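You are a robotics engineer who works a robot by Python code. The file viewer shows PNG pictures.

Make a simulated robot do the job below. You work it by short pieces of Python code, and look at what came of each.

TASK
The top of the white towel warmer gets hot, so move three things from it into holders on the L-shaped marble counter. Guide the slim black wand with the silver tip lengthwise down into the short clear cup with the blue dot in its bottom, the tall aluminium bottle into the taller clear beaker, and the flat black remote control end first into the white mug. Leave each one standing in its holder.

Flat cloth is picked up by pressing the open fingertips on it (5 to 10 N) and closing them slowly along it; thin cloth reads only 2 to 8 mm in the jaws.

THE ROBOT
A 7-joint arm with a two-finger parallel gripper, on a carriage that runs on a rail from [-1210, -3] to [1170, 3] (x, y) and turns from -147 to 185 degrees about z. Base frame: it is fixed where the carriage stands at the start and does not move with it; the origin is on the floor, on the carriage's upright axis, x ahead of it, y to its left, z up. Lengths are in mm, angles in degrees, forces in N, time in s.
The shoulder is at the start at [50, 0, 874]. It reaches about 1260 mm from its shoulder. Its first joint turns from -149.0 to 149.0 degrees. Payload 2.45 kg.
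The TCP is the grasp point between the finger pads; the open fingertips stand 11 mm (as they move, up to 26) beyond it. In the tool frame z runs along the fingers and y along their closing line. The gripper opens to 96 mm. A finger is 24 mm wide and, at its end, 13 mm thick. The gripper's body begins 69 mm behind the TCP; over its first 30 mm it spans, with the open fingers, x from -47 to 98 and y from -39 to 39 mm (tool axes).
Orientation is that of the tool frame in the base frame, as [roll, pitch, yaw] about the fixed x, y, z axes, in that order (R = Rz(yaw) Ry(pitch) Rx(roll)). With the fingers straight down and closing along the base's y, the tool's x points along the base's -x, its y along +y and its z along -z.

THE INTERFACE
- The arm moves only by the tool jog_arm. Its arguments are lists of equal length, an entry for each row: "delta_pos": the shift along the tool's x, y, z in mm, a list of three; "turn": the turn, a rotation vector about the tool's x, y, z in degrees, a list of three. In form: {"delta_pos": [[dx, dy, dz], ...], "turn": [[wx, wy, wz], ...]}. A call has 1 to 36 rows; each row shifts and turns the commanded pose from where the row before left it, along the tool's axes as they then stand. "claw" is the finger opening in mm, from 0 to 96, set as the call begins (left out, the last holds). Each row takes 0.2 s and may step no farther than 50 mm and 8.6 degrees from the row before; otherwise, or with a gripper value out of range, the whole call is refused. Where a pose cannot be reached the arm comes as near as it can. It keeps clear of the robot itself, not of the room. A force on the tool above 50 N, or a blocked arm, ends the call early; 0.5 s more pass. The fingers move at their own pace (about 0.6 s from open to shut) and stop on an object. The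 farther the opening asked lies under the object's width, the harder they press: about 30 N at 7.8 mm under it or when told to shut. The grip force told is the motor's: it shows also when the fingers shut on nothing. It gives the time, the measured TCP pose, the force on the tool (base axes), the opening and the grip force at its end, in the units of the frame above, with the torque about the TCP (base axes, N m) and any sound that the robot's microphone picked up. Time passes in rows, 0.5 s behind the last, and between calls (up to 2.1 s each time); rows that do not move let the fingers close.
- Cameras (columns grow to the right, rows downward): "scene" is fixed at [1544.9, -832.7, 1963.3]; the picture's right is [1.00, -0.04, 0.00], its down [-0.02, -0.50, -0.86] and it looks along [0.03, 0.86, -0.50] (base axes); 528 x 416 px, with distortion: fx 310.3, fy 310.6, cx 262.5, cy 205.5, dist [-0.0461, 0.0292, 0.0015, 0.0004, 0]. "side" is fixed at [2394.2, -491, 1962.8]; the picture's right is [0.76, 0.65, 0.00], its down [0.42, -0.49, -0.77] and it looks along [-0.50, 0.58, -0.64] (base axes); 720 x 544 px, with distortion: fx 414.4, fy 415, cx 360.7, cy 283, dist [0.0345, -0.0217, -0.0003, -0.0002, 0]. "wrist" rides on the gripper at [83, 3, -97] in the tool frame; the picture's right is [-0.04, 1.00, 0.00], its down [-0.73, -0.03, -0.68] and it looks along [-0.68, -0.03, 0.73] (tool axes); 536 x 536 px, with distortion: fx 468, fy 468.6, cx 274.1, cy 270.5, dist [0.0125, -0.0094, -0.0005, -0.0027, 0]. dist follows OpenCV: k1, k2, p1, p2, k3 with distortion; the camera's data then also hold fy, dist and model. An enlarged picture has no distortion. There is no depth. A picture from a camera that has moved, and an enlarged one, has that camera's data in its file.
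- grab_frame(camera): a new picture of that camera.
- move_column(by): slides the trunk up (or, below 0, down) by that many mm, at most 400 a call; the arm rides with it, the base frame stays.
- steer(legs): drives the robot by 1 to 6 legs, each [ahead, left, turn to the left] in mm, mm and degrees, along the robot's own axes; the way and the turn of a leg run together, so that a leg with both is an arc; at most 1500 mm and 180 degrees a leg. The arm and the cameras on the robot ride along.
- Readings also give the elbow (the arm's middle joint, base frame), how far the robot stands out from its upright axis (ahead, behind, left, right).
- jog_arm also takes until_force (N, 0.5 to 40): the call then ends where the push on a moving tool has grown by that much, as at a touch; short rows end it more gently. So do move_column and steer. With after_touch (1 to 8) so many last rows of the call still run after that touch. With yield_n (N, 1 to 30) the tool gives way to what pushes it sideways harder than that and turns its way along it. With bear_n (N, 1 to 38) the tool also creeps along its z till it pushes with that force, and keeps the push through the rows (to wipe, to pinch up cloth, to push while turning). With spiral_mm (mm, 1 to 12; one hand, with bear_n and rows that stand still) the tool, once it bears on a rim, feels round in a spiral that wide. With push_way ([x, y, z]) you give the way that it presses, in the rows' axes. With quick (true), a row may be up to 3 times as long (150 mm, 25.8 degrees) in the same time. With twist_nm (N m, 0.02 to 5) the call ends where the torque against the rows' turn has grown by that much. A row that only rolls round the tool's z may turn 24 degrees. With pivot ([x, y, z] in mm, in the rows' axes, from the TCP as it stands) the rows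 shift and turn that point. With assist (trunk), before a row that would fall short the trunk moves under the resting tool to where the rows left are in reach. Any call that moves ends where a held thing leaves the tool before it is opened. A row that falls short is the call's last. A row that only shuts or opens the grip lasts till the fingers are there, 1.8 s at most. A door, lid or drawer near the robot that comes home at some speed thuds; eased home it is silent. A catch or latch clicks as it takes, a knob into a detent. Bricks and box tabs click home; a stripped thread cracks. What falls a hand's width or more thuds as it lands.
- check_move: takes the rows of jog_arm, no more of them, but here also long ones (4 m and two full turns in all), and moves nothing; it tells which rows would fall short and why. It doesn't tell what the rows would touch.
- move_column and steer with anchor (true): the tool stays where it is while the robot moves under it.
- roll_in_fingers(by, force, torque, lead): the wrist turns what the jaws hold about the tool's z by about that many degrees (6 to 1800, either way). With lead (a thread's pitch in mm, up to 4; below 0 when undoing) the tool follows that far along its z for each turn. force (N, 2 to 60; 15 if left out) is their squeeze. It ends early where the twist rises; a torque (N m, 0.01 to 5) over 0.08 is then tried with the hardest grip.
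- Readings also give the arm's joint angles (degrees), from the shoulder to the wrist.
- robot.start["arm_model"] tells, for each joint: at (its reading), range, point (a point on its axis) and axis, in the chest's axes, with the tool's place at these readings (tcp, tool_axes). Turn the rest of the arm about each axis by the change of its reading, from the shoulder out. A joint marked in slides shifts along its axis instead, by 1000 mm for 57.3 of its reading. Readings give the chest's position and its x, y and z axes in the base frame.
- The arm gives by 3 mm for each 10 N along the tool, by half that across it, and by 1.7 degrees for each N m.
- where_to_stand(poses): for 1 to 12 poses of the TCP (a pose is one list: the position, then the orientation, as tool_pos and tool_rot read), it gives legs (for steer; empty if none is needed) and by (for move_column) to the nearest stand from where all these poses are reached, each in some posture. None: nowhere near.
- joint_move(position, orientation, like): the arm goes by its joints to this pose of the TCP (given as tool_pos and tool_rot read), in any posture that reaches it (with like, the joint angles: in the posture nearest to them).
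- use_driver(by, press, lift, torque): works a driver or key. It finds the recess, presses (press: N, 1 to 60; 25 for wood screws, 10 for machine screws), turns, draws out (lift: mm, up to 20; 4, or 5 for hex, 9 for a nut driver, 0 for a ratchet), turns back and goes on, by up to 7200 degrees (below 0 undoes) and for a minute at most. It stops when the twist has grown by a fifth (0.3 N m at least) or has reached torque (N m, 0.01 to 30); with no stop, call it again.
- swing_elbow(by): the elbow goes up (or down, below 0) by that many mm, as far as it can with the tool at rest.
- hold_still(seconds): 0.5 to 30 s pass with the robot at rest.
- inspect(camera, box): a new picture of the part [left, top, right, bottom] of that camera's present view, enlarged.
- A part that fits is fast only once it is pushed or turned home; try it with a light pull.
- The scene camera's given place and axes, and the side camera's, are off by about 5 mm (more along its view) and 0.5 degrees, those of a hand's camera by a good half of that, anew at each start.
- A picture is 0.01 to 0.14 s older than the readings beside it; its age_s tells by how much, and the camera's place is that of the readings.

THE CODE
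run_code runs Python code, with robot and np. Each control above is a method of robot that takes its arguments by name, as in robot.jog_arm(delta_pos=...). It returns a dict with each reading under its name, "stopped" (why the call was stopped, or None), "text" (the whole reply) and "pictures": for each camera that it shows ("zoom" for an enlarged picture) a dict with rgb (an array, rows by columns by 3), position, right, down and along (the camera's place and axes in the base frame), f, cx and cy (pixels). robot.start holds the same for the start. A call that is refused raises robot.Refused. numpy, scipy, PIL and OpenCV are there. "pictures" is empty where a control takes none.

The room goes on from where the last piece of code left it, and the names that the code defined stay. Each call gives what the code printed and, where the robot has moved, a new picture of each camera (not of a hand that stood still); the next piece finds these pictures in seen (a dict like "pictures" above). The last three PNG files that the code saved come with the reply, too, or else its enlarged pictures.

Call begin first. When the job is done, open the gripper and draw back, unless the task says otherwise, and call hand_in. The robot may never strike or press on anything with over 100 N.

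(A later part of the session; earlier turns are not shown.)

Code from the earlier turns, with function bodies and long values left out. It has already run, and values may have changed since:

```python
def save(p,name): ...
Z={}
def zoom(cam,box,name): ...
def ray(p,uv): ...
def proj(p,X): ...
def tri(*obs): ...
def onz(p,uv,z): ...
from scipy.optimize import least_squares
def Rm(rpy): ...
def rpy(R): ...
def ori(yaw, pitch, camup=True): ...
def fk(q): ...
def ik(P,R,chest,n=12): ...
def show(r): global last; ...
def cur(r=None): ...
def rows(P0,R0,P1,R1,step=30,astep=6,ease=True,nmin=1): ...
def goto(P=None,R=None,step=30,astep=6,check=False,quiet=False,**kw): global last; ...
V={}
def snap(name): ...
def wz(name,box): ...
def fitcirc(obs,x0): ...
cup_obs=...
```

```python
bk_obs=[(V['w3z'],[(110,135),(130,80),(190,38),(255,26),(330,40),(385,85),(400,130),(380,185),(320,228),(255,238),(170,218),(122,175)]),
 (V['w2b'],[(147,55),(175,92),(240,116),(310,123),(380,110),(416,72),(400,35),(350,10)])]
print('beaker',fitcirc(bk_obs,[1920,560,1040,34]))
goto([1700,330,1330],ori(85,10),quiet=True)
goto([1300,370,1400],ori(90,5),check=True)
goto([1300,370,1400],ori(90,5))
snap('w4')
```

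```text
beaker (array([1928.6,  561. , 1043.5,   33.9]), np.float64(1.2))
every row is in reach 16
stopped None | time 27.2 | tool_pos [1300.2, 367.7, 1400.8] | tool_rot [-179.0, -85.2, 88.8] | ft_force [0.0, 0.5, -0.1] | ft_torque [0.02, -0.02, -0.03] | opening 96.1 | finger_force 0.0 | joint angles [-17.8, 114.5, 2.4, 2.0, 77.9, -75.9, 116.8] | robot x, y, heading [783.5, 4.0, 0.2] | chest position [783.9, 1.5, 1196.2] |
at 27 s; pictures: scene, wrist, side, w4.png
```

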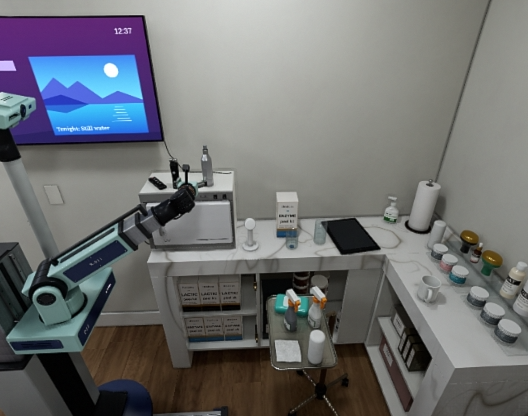

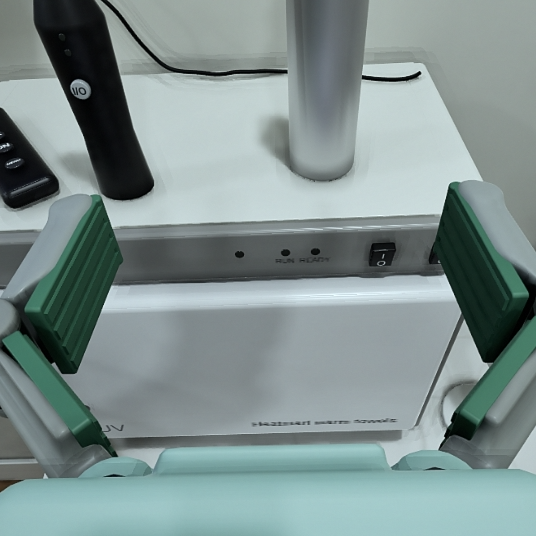

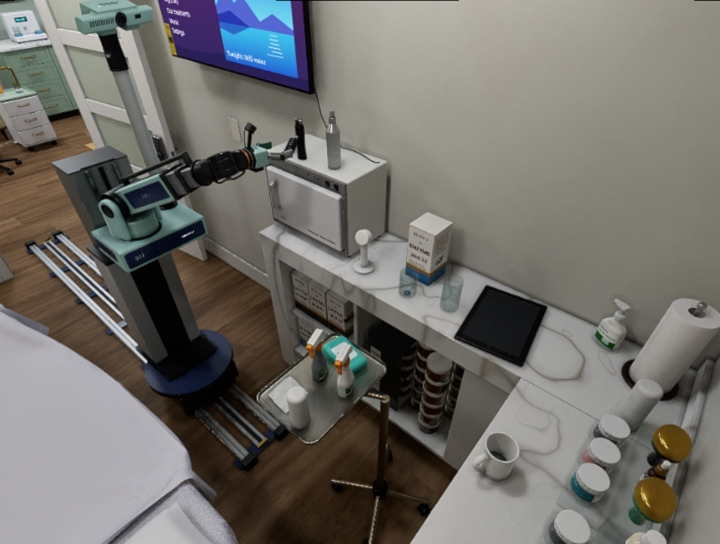

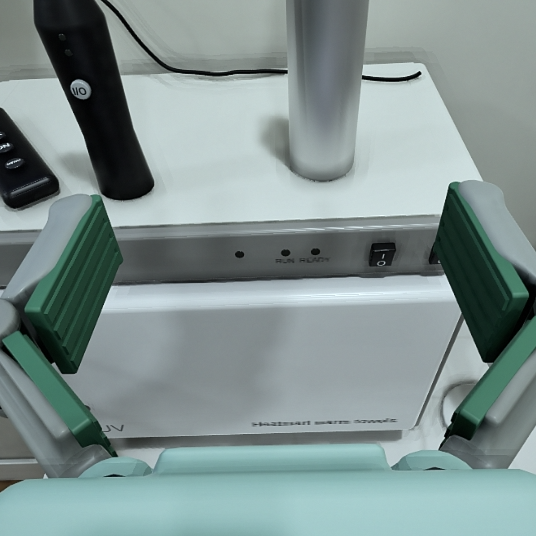

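```python
goto([1180,480,1440],ori(90,5),check=True)
goto([1180,480,1440],ori(90,5))
snap('w5')
```

```text
every row is in reach 8
stopped None | time 29.2 | tool_pos [1178.5, 479.4, 1438.6] | tool_rot [-179.4, -85.1, 89.7] | ft_force [0.4, 0.2, 0.1] | ft_torque [0.04, 0.0, 0.0] | opening 96.1 | finger_force 0.1 | joint angles [-37.0, 121.1, 1.5, 1.2, 64.6, -62.2, 129.2] | robot x, y, heading [783.5, 4.0, 0.2] | chest position [783.9, 1.6, 1196.2] |
at 29 s; pictures: scene, wrist, side, w5.png
```

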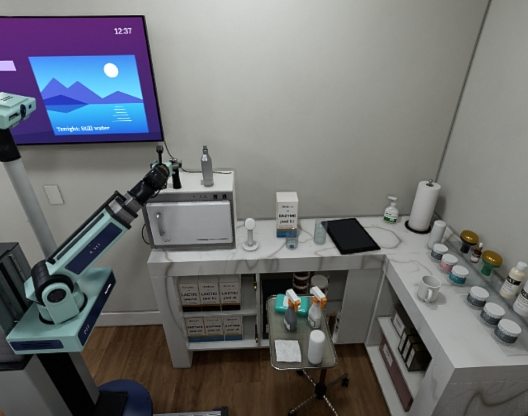

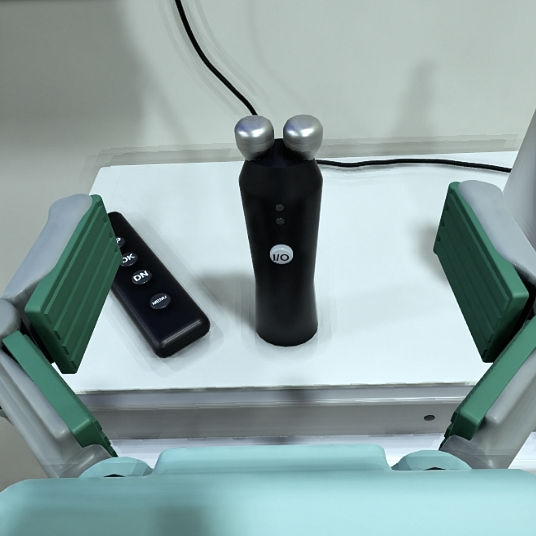

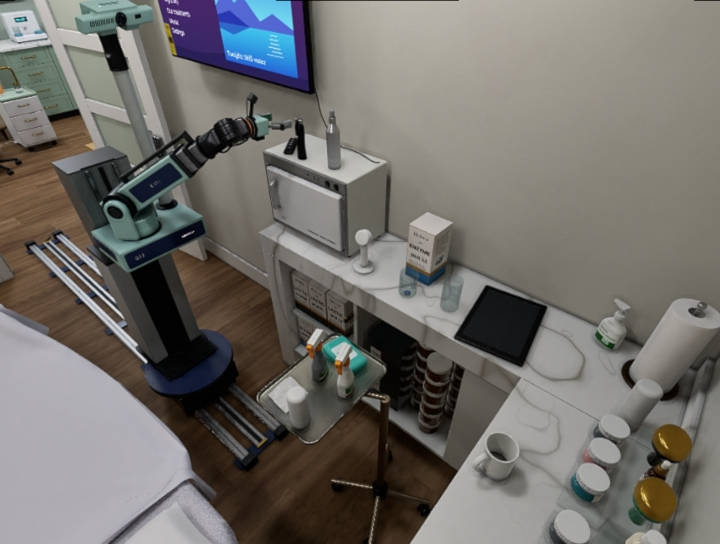

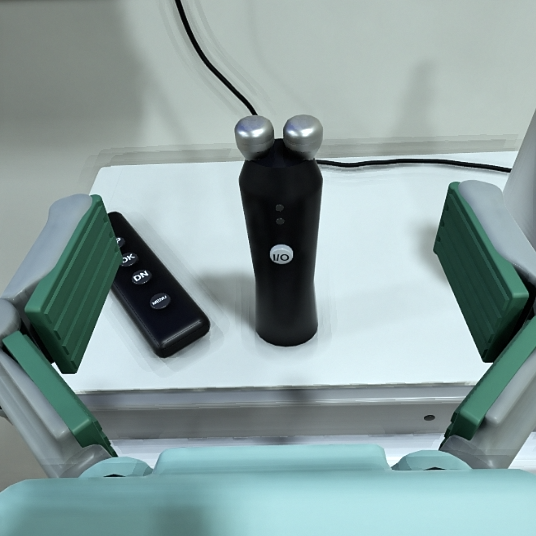

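```python
print('btn',tri((V['w4'],(80,90)),(V['w5'],(281.5,254))))
print('dot1',tri((V['w4'],(62,37)),(V['w5'],(279.5,208))))
print('dot2',tri((V['w4'],(67,52)),(V['w5'],(280,221))))
print('menu',tri((V['w4'],(14,163)),(V['w5'],(160,300.5))))
print('led',tri((V['w4'],(239.5,254.5)),(V['w5'],(429.5,418)),(V['w0'],(134.5,215.5))))
print('cable end',tri((V['w4'],(420,73)),(V['w0'],(314,55))))
print('wand base',fitcirc([(V['w5'],[(257,332),(268,343),(287,347),(305,343),(317,330)]),(V['w4'],[(102,193),(112,199),(128,200),(145,195),(154,186)])],[1178,570,1262,18]))
print('bottle base',fitcirc([(V['w0'],[(184,145),(195,152),(210,154),(226,150),(236,140)]),(V['w4'],[(291,168),(302,177),(322,181),(342,177),(353,166)])],[1330,595,1262,25]))
def ony(p,uv,y):
    o,d=ray(p,uv);return o+d*(y-o[1])/d[1]
for l,r_ in [((234,130),(323,130)),((239,180),(323,178)),((244,215),(320,215)),((250,250),(317,250)),((255,285),(314,285)),((256,325),(317,325))]:
    a,b=ony(V['w5'],l,570),ony(V['w5'],r_,570);print((a+b)/2,np.linalg.norm(a-b).round(1))
wz('w5z',[160,105,410,355])
```

```text
btn (array([1178.5,  560.1, 1356.6]), [1.1, 1.1])
dot1 (array([1178.8,  560.3, 1387.7]), [0.6, 0.6])
dot2 (array([1178.7,  560.4, 1379.4]), [0.8, 0.8])
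menu (array([1094.9,  587.6, 1287.1]), [1.0, 1.0])
led (array([1268.9,  521.5, 1245.4]), [1.3, 0.6, 0.8])
cable end (array([1443.9,  744.7, 1270.1]), [0.4, 0.4])
wand base (array([1179.7,  583.7, 1266.9,   22. ]), np.float64(1.0))
bottle base (array([1334.2,  608.9, 1263.6,   26.8]), np.float64(1.38))
[1180.   570.  1423.2] 38.0
[1180.2  570.  1397.7] 39.3
[1180.1  570.  1375.6] 38.2
[1180.2  570.  1350.7] 36.3
[1180.   570.  1321.6] 34.7
[1180.3  570.  1281.6] 39.7
at 29 s; pictures: w5z.png
```

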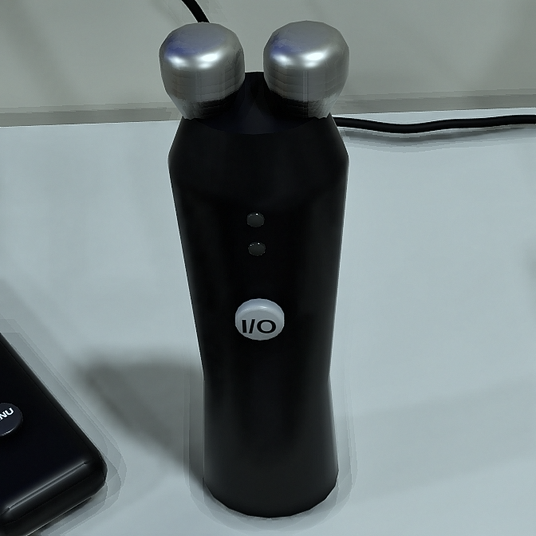

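```python
goto([1180,500,1385],ori(90,5),quiet=True)
goto([1180,577,1382],ori(90,5),step=12,until_force=6)
snap('w6')
zoom('side',[260,95,380,185],'s6')
```

```text
stopped None | time 33.7 | tool_pos [1179.0, 577.4, 1381.1] | tool_rot [-178.9, -85.3, 88.9] | ft_force [-1.0, 0.1, -0.7] | ft_torque [-0.02, -0.01, 0.03] | opening 96.1 | finger_force 0.0 | joint angles [-46.0, 112.2, 2.4, 2.0, 63.2, -50.8, 124.0] | robot x, y, heading [783.5, 4.0, 0.2] | chest position [784.0, 1.6, 1196.2] |
at 34 s; pictures: scene, wrist, side, w6.png, s6.png
```

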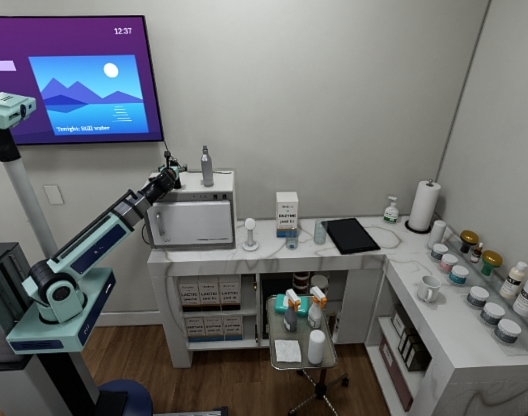

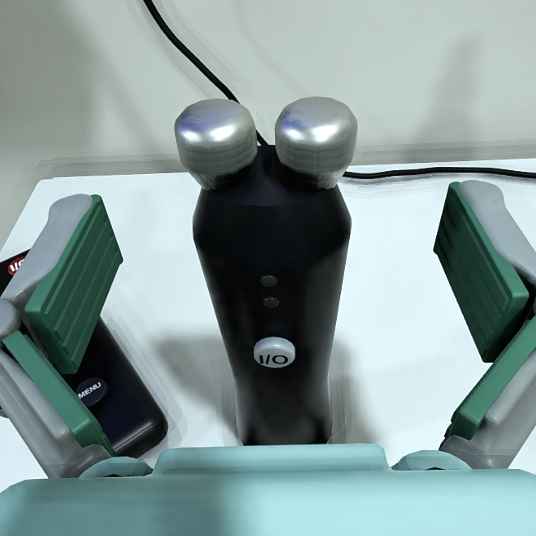

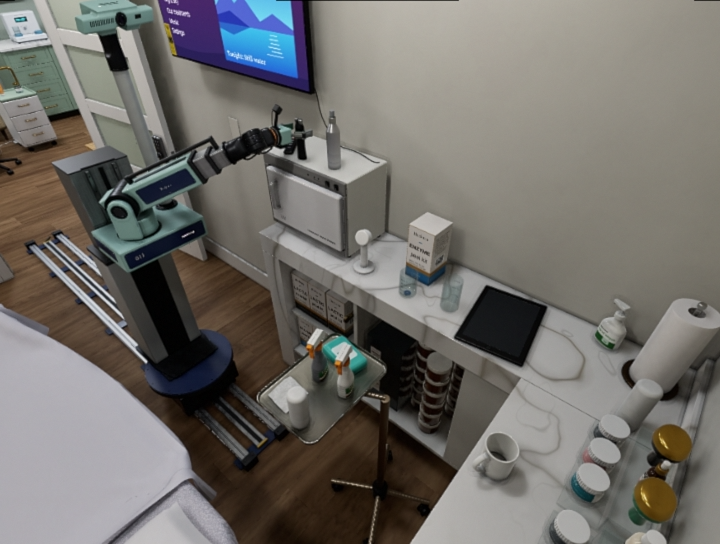

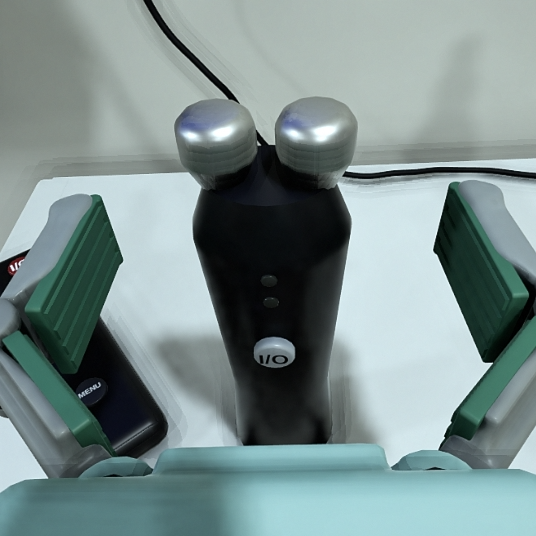

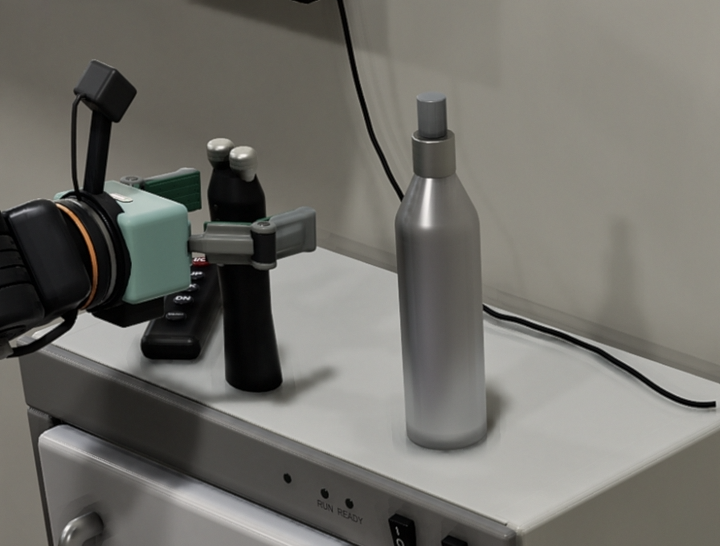

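```python
print('btn',tri((V['w6'],(274.5,353)),(V['w5'],(281.5,254))))
print('dot1',tri((V['w6'],(268.5,281)),(V['w5'],(279.5,208))))
def still(n=3,**kw):
    return show(robot.jog_arm(delta_pos=[[0,0,0]]*n,turn=[[0,0,0]]*n,**kw))
r=show(robot.jog_arm(delta_pos=[[0,-1,0],[0,0,0],[0,0,0]],turn=[[0,0,0]]*3,claw=50))
snap('w7')
```

```text
btn (array([1178.7,  557.1, 1360.9]), [0.6, 0.6])
dot1 (array([1178.6,  557.2, 1391. ]), [0.7, 0.7])
stopped None | time 34.5 | tool_pos [1178.9, 576.8, 1380.6] | tool_rot [-178.8, -85.2, 89.0] | ft_force [-0.2, 0.8, 0.0] | ft_torque [-0.03, 0.01, 0.0] | opening 49.6 | finger_force 0.2 | joint angles [-46.1, 112.2, 2.4, 2.0, 63.1, -50.7, 124.1] | robot x, y, heading [783.5, 4.0, 0.2] | chest position [784.0, 1.6, 1196.2] |
at 35 s; pictures: scene, wrist, side, w7.png
```

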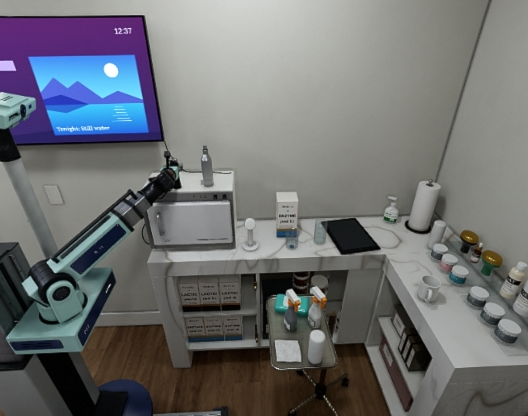

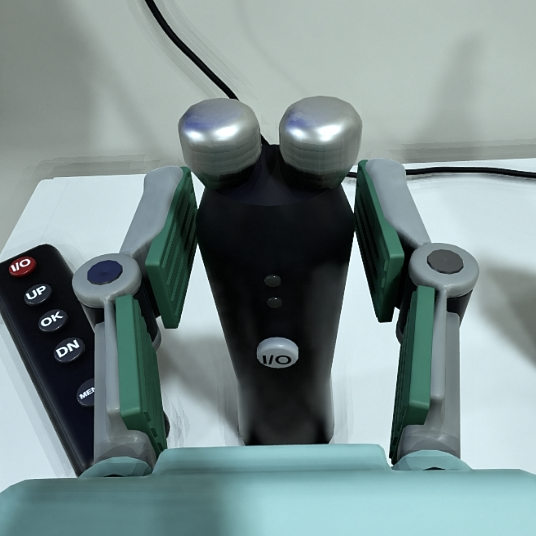

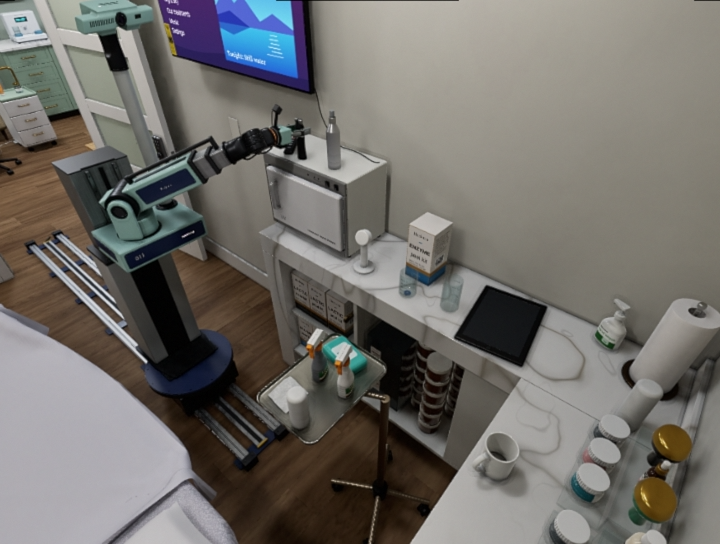

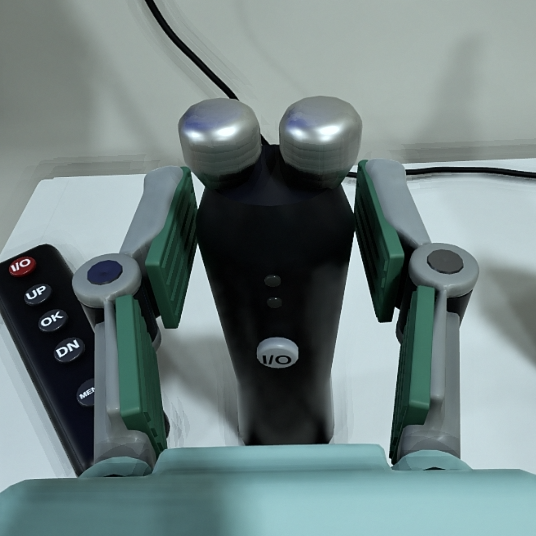

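```python
still(4,claw=30)
G0=cur()
P,R=cur()
goto(P+[0,0,30],step=8)
still(3)
snap('w8')
zoom('side',[260,95,380,185],'s6')
```

```text
stopped None | time 35.7 | tool_pos [1179.0, 576.8, 1380.6] | tool_rot [-178.8, -85.2, 89.0] | ft_force [-0.7, -1.0, -0.4] | ft_torque [-0.03, 0.02, 0.0] | opening 40.5 | finger_force 27.7 | joint angles [-46.0, 112.2, 2.4, 2.0, 63.1, -50.7, 124.1] | robot x, y, heading [783.5, 4.0, 0.2] | chest position [784.0, 1.5, 1196.2] | 
stopped None | time 37.4 | tool_pos [1178.4, 578.1, 1410.9] | tool_rot [-179.0, -85.1, 89.1] | ft_force [0.0, -0.3, -1.4] | ft_torque [-0.02, -0.02, -0.03] | opening 40.5 | finger_force 27.4 | joint angles [-46.1, 115.1, 2.8, 2.4, 61.0, -52.0, 127.4] | robot x, y, heading [783.5, 4.0, 0.2] | chest position [784.0, 1.7, 1196.2] | 
stopped None | time 38.0 | tool_pos [1178.4, 578.1, 1410.9] | tool_rot [-178.9, -85.2, 88.9] | ft_force [-0.1, 0.4, -2.3] | ft_torque [0.0, -0.02, -0.01] | opening 40.5 | finger_force 27.0 | joint angles [-46.1, 115.1, 2.8, 2.4, 61.0, -52.0, 127.4] | robot x, y, heading [783.5, 4.0, 0.2] | chest position [784.0, 1.7, 1196.2] |
at 38 s; pictures: scene, wrist, side, w8.png, s6.png
```

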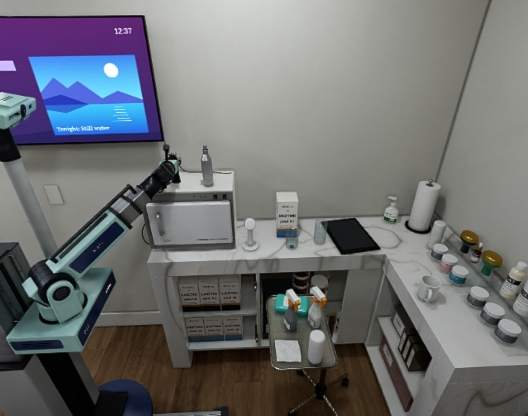

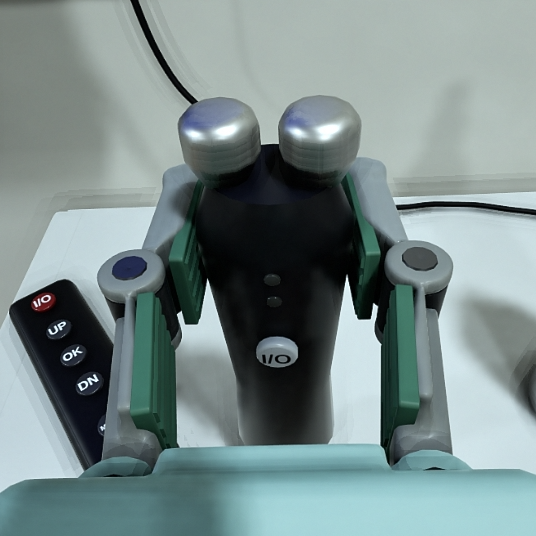

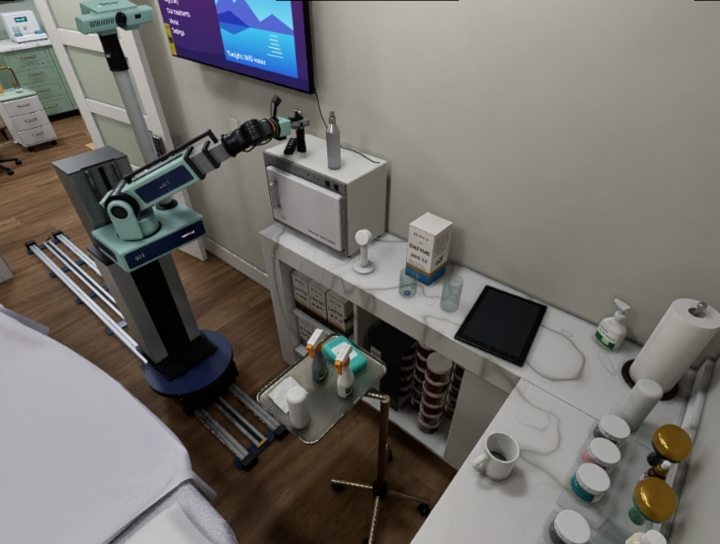

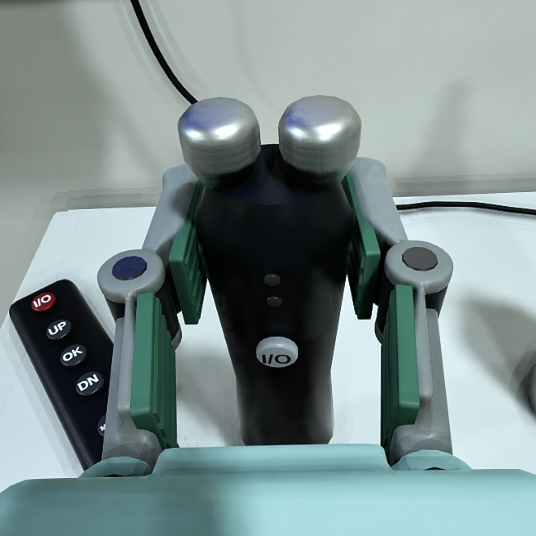

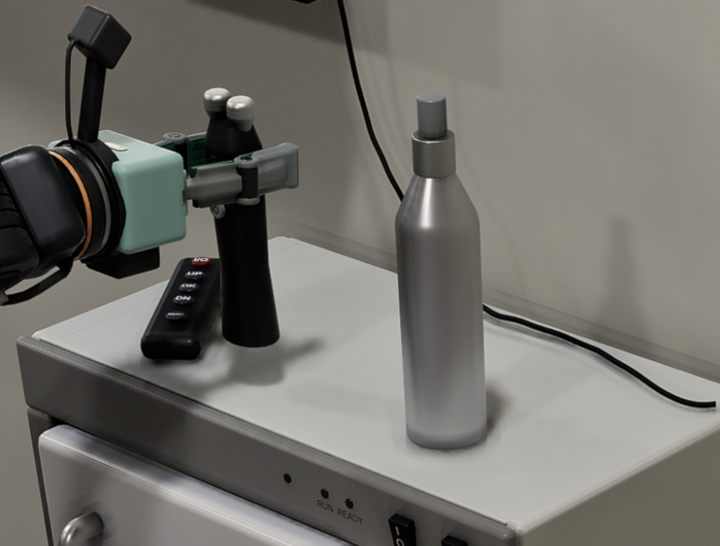

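```python
Rg=G0[1]
goto([1210,480,1425],Rg,step=20,quiet=True)
goto([1600,450,1420],Rg,quiet=True)
goto([1765,500,1230],Rg,quiet=True)
goto([1765,523,1160],Rg,step=15)
snap('w9')
zoom('side',[365,210,475,320],'s7');zoom('scene',[255,185,345,260],'c7')
```

```text
stopped None | time 48.4 | tool_pos [1764.6, 522.8, 1160.7] | tool_rot [-178.1, -85.5, 88.4] | ft_force [0.2, 0.2, -1.4] | ft_torque [0.03, 0.01, -0.01] | opening 40.5 | finger_force 27.5 | joint angles [-18.0, 89.0, 15.0, 14.8, 85.5, -72.2, 90.6] | robot x, y, heading [783.5, 4.0, 0.2] | chest position [784.0, 2.4, 1197.1] |
at 48 s; pictures: scene, wrist, side, w9.png, s7.png, c7.png
```

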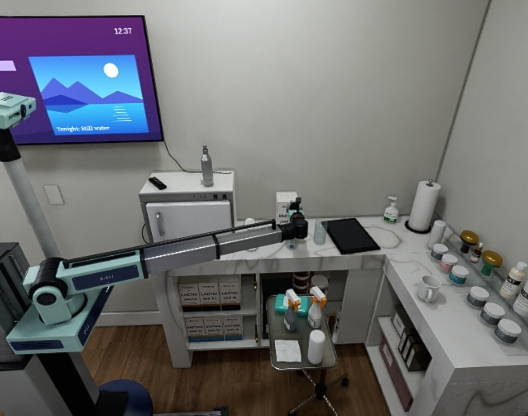

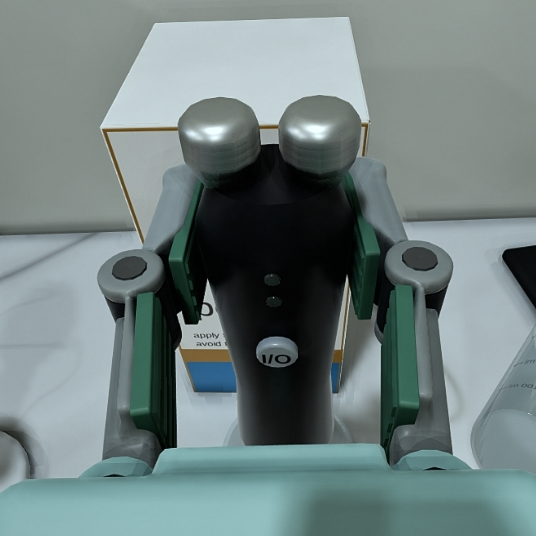

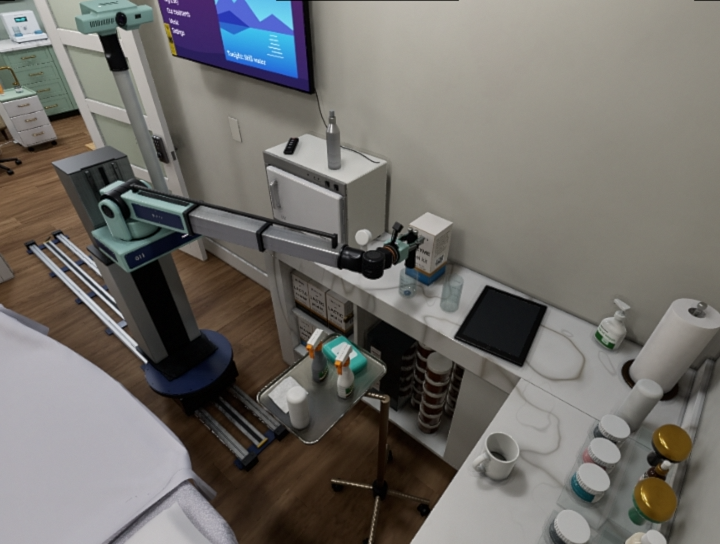

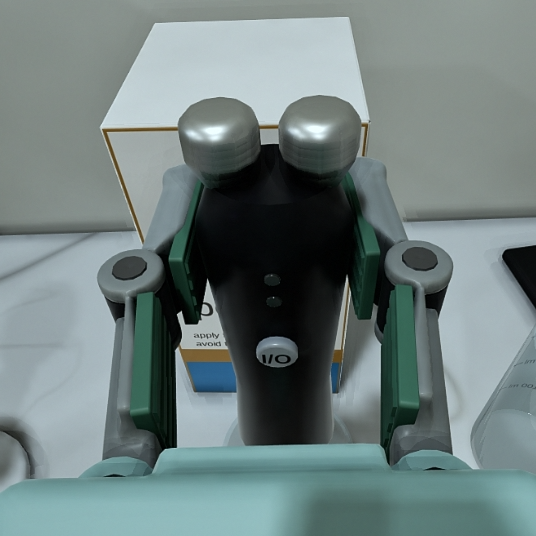

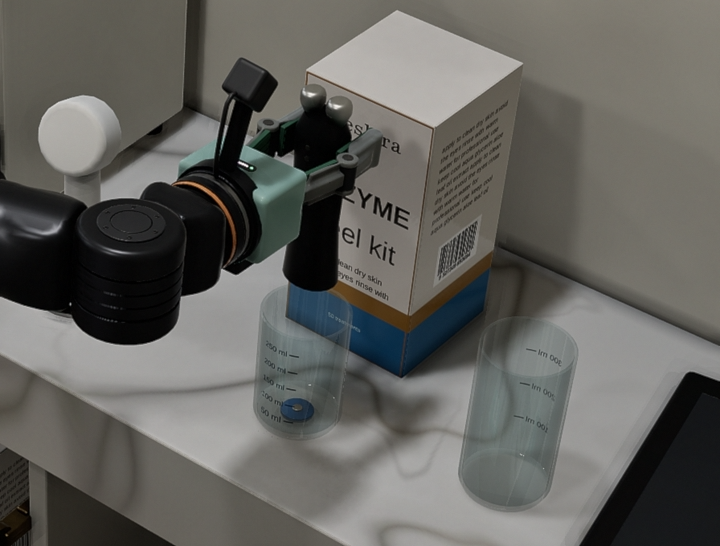

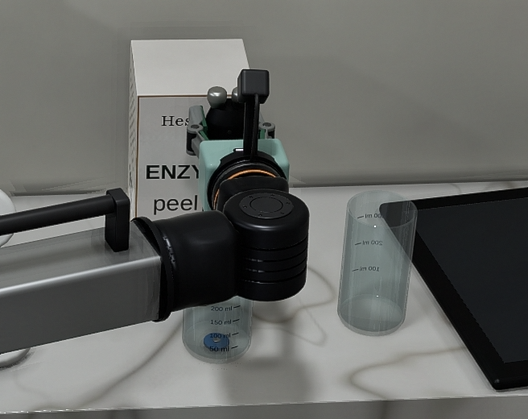

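```python
goto([1764.5,523,1060],Rg,step=8,until_force=3)
zoom('side',[365,220,455,310],'s7');snap('w9')
```

```text
stopped None | time 53.1 | tool_pos [1764.8, 522.2, 1059.4] | tool_rot [-178.8, -85.1, 88.7] | ft_force [-0.1, 0.3, -1.6] | ft_torque [0.04, 0.0, 0.0] | opening 40.5 | finger_force 27.7 | joint angles [-18.0, 83.1, 15.2, 14.9, 87.1, -71.4, 84.5] | robot x, y, heading [783.5, 4.0, 0.2] | chest position [784.1, 2.4, 1197.1] |
at 53 s; pictures: scene, wrist, side, s7.png, w9.png
```

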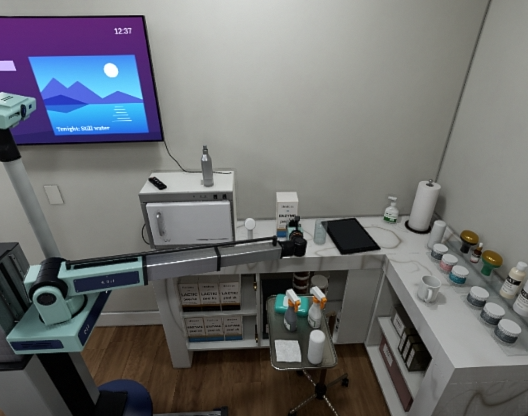

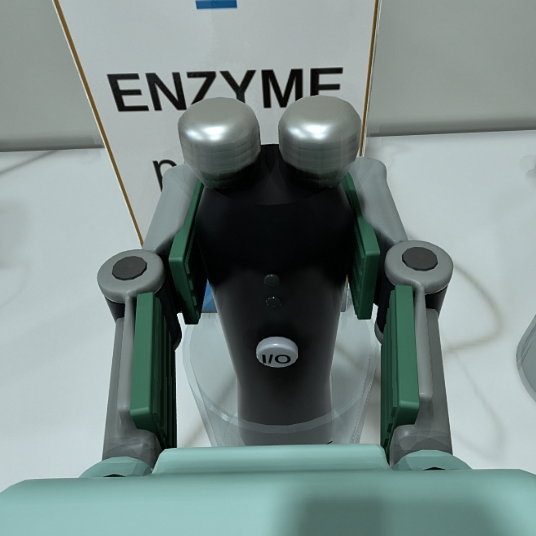

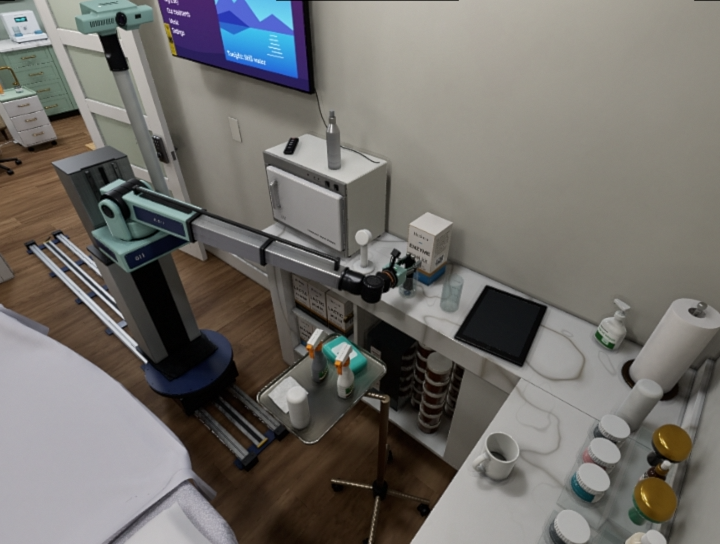

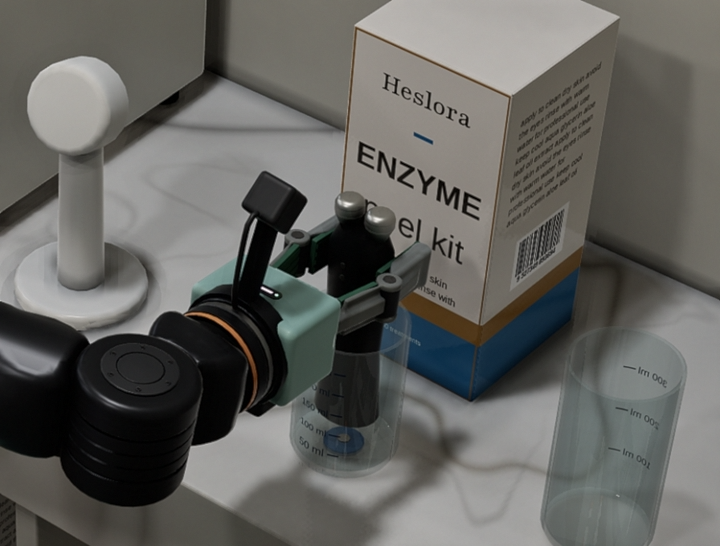

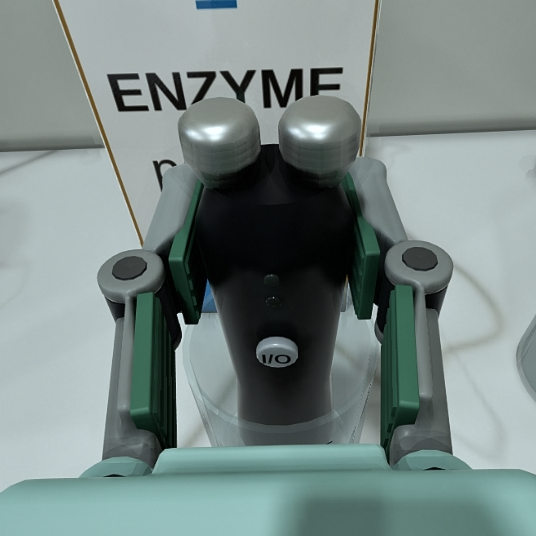

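```python
goto([1764.8,522.2,1028],Rg,step=2,until_force=3)
still(3)
zoom('side',[365,220,455,310],'s7')
```

```text
stopped stopped in row 18: the force on the tool changed by as much as was asked; the commanded pose now lies on the row's line, as far along as the tool got | time 57.2 | tool_pos [1764.9, 523.3, 1031.9] | tool_rot [-179.2, -85.1, 89.6] | ft_force [-0.2, -0.2, 0.6] | ft_torque [0.02, -0.02, -0.01] | opening 40.5 | finger_force 27.5 | joint angles [-18.0, 81.6, 15.3, 15.1, 87.6, -71.8, 82.8] | robot x, y, heading [783.5, 4.0, 0.2] | chest position [783.9, 2.3, 1197.1] | 
stopped None | time 57.8 | tool_pos [1764.8, 523.2, 1031.9] | tool_rot [-179.1, -85.1, 89.5] | ft_force [0.0, 0.1, 0.8] | ft_torque [0.05, -0.04, -0.01] | opening 40.5 | finger_force 27.7 | joint angles [-18.0, 81.6, 15.3, 15.1, 87.6, -71.8, 82.8] | robot x, y, heading [783.5, 4.0, 0.2] | chest position [783.9, 2.3, 1197.1] |
at 58 s; pictures: scene, wrist, side, s7.png
```

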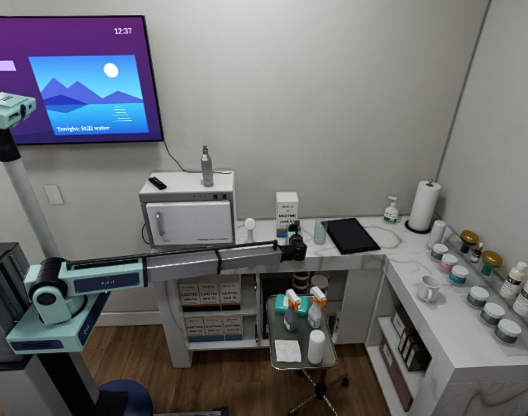

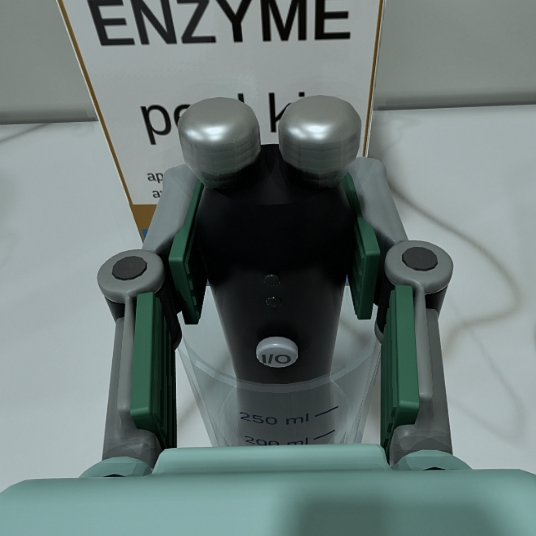

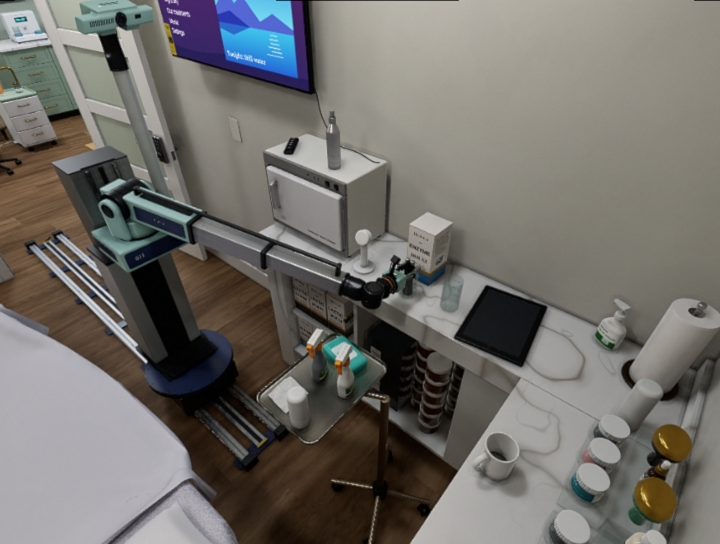

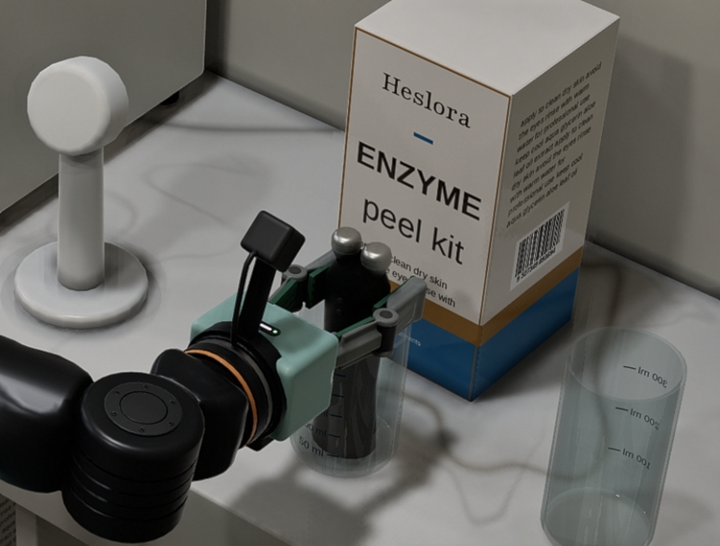

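```python
still(4,claw=48)
snap('w10')
still(3,claw=80)
P,R=cur()
goto(P+[0,-20,15],step=8,until_force=4,quiet=True)
goto(P+[0,-100,70],step=15)
zoom('side',[365,220,455,310],'s7')
```

```text
stopped None | time 59.2 | tool_pos [1764.8, 523.2, 1031.9] | tool_rot [-179.1, -85.1, 89.5] | ft_force [-0.1, 0.2, -0.9] | ft_torque [-0.04, 0.01, 0.01] | opening 48.0 | finger_force 0.0 | joint angles [-18.0, 81.6, 15.3, 15.1, 87.6, -71.8, 82.8] | robot x, y, heading [783.5, 4.0, 0.2] | chest position [783.9, 2.3, 1197.1] | 
stopped None | time 60.4 | tool_pos [1764.8, 523.2, 1031.9] | tool_rot [-179.1, -85.1, 89.5] | ft_force [0.0, 0.4, 0.5] | ft_torque [-0.01, 0.0, -0.02] | opening 80.0 | finger_force 0.1 | joint angles [-18.0, 81.6, 15.3, 15.1, 87.6, -71.8, 82.8] | robot x, y, heading [783.5, 4.0, 0.2] | chest position [783.9, 2.3, 1197.1] | 
stopped None | time 64.6 | tool_pos [1763.5, 422.0, 1101.9] | tool_rot [-178.8, -85.1, 89.2] | ft_force [-0.2, 0.3, 0.2] | ft_torque [0.01, 0.02, 0.0] | opening 80.0 | finger_force 0.1 | joint angles [-12.3, 85.5, 14.3, 14.1, 86.0, -77.7, 86.5] | robot x, y, heading [783.5, 4.0, 0.2] | chest position [783.9, 2.2, 1197.1] |
at 65 s; pictures: scene, wrist, side, w10.png, s7.png
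```

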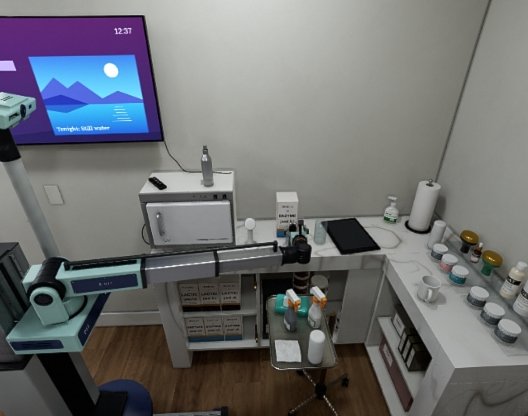

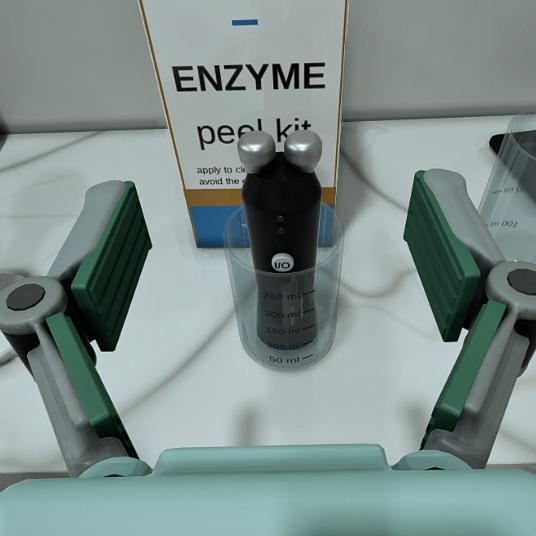

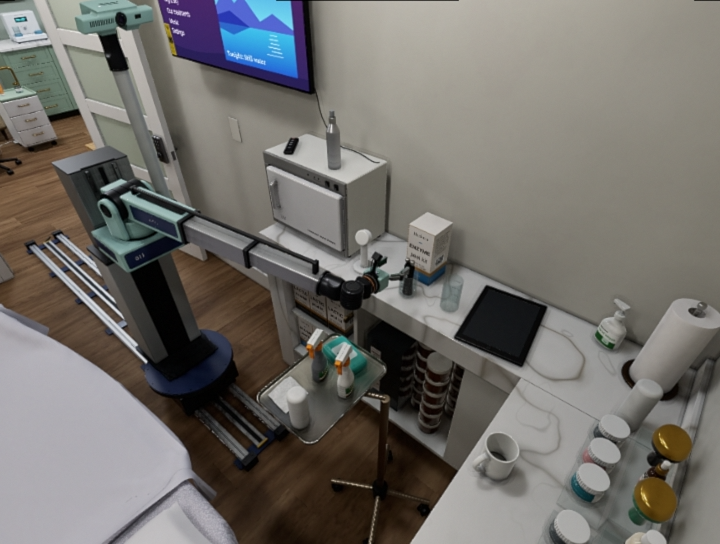

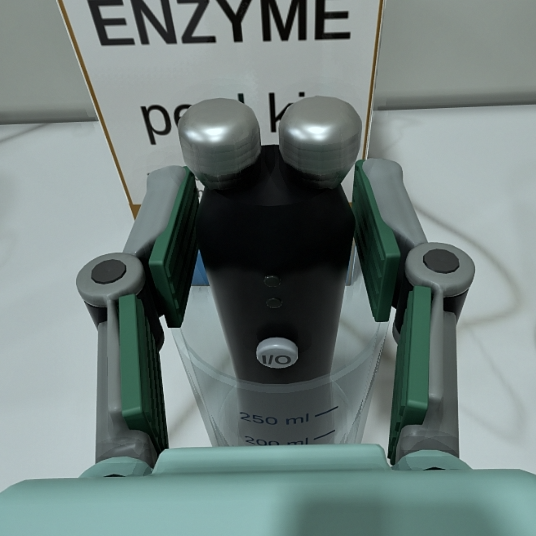

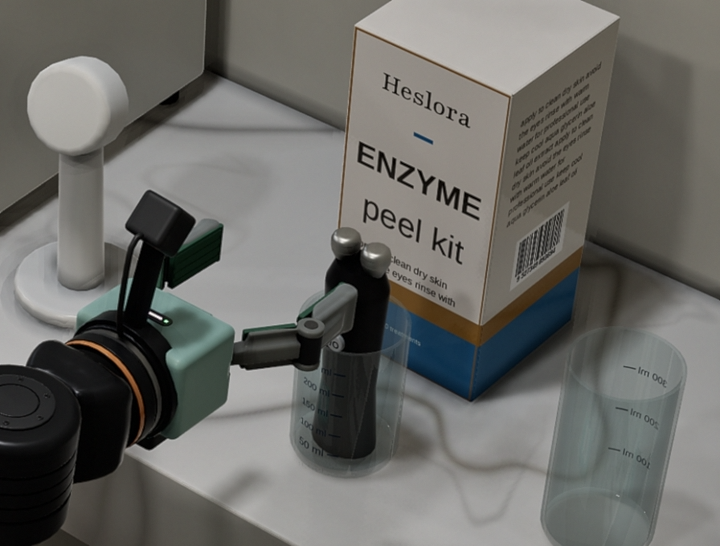

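```python
goto([1740,400,1250],ori(90,5),quiet=True)
goto([1500,400,1450],ori(90,5),quiet=True)
show(robot.steer(legs=[[160,0,0]]))
goto([1420,440,1470],ori(100,5),quiet=True)
snap('b1')
goto([1334,500,1470],ori(90,5))
snap('b2')
```

```text
stopped None | time 71.4 | tool_pos [1659.3, 398.3, 1448.8] | tool_rot [-179.6, -85.1, 89.3] | ft_force [-0.2, 0.6, 0.0] | ft_torque [0.02, 0.01, 0.02] | opening 80.0 | finger_force 0.1 | joint angles [-15.2, 111.5, 8.1, 7.9, 79.6, -77.6, 113.3] | robot x, y, heading [941.6, -0.1, 0.0] | chest position [944.2, 2.8, 1195.8] | 
stopped None | time 76.1 | tool_pos [1333.8, 499.2, 1470.4] | tool_rot [179.3, -85.5, 90.8] | ft_force [0.0, 0.0, -0.4] | ft_torque [0.0, 0.0, -0.02] | opening 80.0 | finger_force 0.1 | joint angles [-39.7, 123.4, 2.1, 1.8, 61.5, -60.9, 132.6] | robot x, y, heading [941.2, 1.6, -0.1] | chest position [944.6, 2.8, 1195.8] |
at 76 s; pictures: scene, wrist, side, b1.png, b2.png
```

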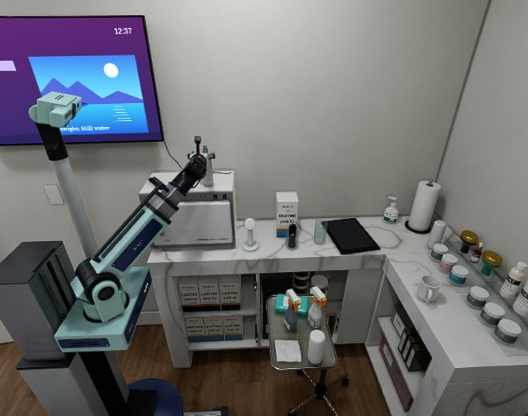

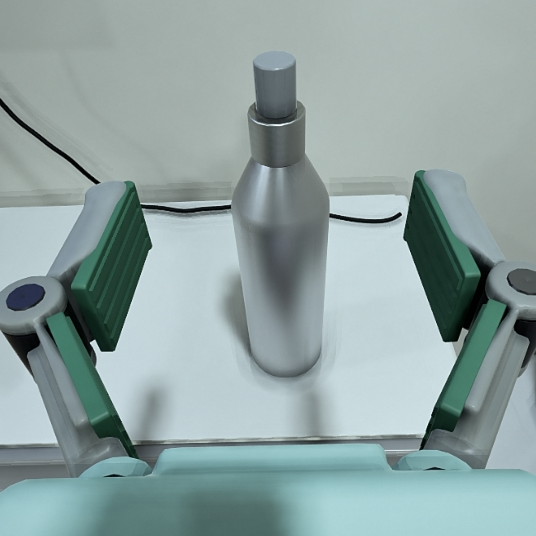

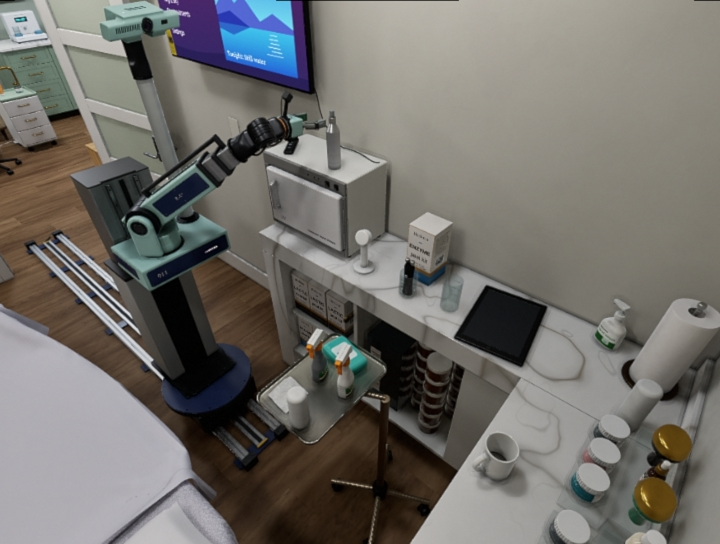

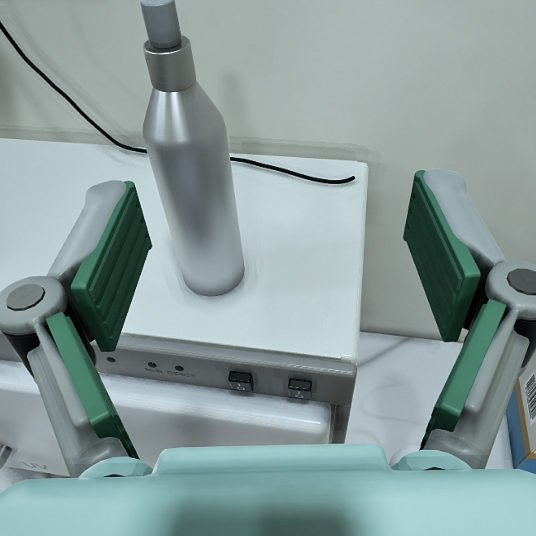

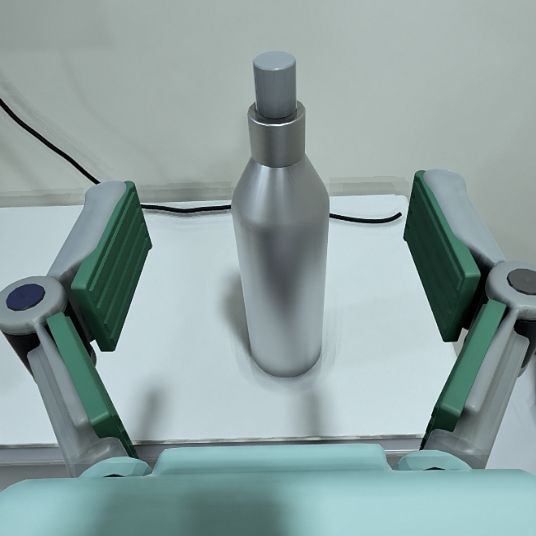

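```python
print('base',fitcirc([(V['b2'],[(253,360),(265,372),(286,377),(307,372),(320,357)]),(V['b1'],[(187,285),(197,293),(214,296),(233,290),(244,275)])],[1330,605,1262,25]))
print('collar bottom ctr',tri((V['b2'],(278,152)),(V['b1'],(173,80))))
print('shoulder ctr',tri((V['b2'],(280.5,202)),(V['b1'],(185,130))))
for l,r_ in [((253,61),(296,60)),((248,111),(305,109)),((251,154),(305,152)),((232,203),(329,201)),((240,270),(326,268)),((251,352),(322,350))]:
    a,b=ony(V['b2'],l,606),ony(V['b2'],r_,606);print((a+b)/2,np.linalg.norm(a-b).round(1))
print('cable end',tri((V['b2'],(401,214)),(V['b1'],(354,178))))
```

```text
base (array([1334.5,  603.6, 1266.9,   26.7]), np.float64(1.59))
collar bottom ctr (array([1333.8,  602.4, 1433.9]), [0.8, 0.8])
shoulder ctr (array([1333.9,  605.4, 1400.4]), [0.2, 0.2])
[1333.6  606.  1474.8] 18.0
[1333.6  606.  1452.6] 25.8
[1333.5  606.  1430. ] 26.4
[1333.8  606.  1399.5] 52.1
[1333.8  606.  1346.6] 53.3
[1334.1  606.  1254.1] 54.4
cable end (array([1444.4,  743.8, 1269.2]), [0.4, 0.4])
at 76 s; pictures: none, as the robot has not moved
```

```python
goto([1333.8,540,1447],ori(90,3),step=15,quiet=True)
goto([1333.8,602.5,1446],ori(90,3),step=10,until_force=5)
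still(3,claw=42)
snap('b3')
zoom('side',[280,90,370,180],'s6')
```

```text
stopped None | time 80.9 | tool_pos [1334.8, 603.2, 1446.5] | tool_rot [178.7, -86.8, 90.9] | ft_force [-0.3, 0.5, -1.1] | ft_torque [0.0, 0.0, 0.0] | opening 80.0 | finger_force 0.1 | joint angles [-48.5, 117.2, 3.4, 3.2, 59.1, -50.0, 130.1] | robot x, y, heading [941.1, 1.6, -0.1] | chest position [944.6, 2.8, 1195.8] | 
stopped None | time 82.1 | tool_pos [1334.1, 602.7, 1445.8] | tool_rot [178.9, -86.7, 90.9] | ft_force [0.0, 0.2, 0.3] | ft_torque [-0.02, 0.04, -0.02] | opening 42.1 | finger_force 0.1 | joint angles [-48.6, 117.2, 3.4, 3.2, 59.0, -50.0, 130.1] | robot x, y, heading [941.1, 1.6, -0.1] | chest position [944.6, 2.8, 1195.8] |
at 82 s; pictures: scene, wrist, side, b3.png, s6.png
```

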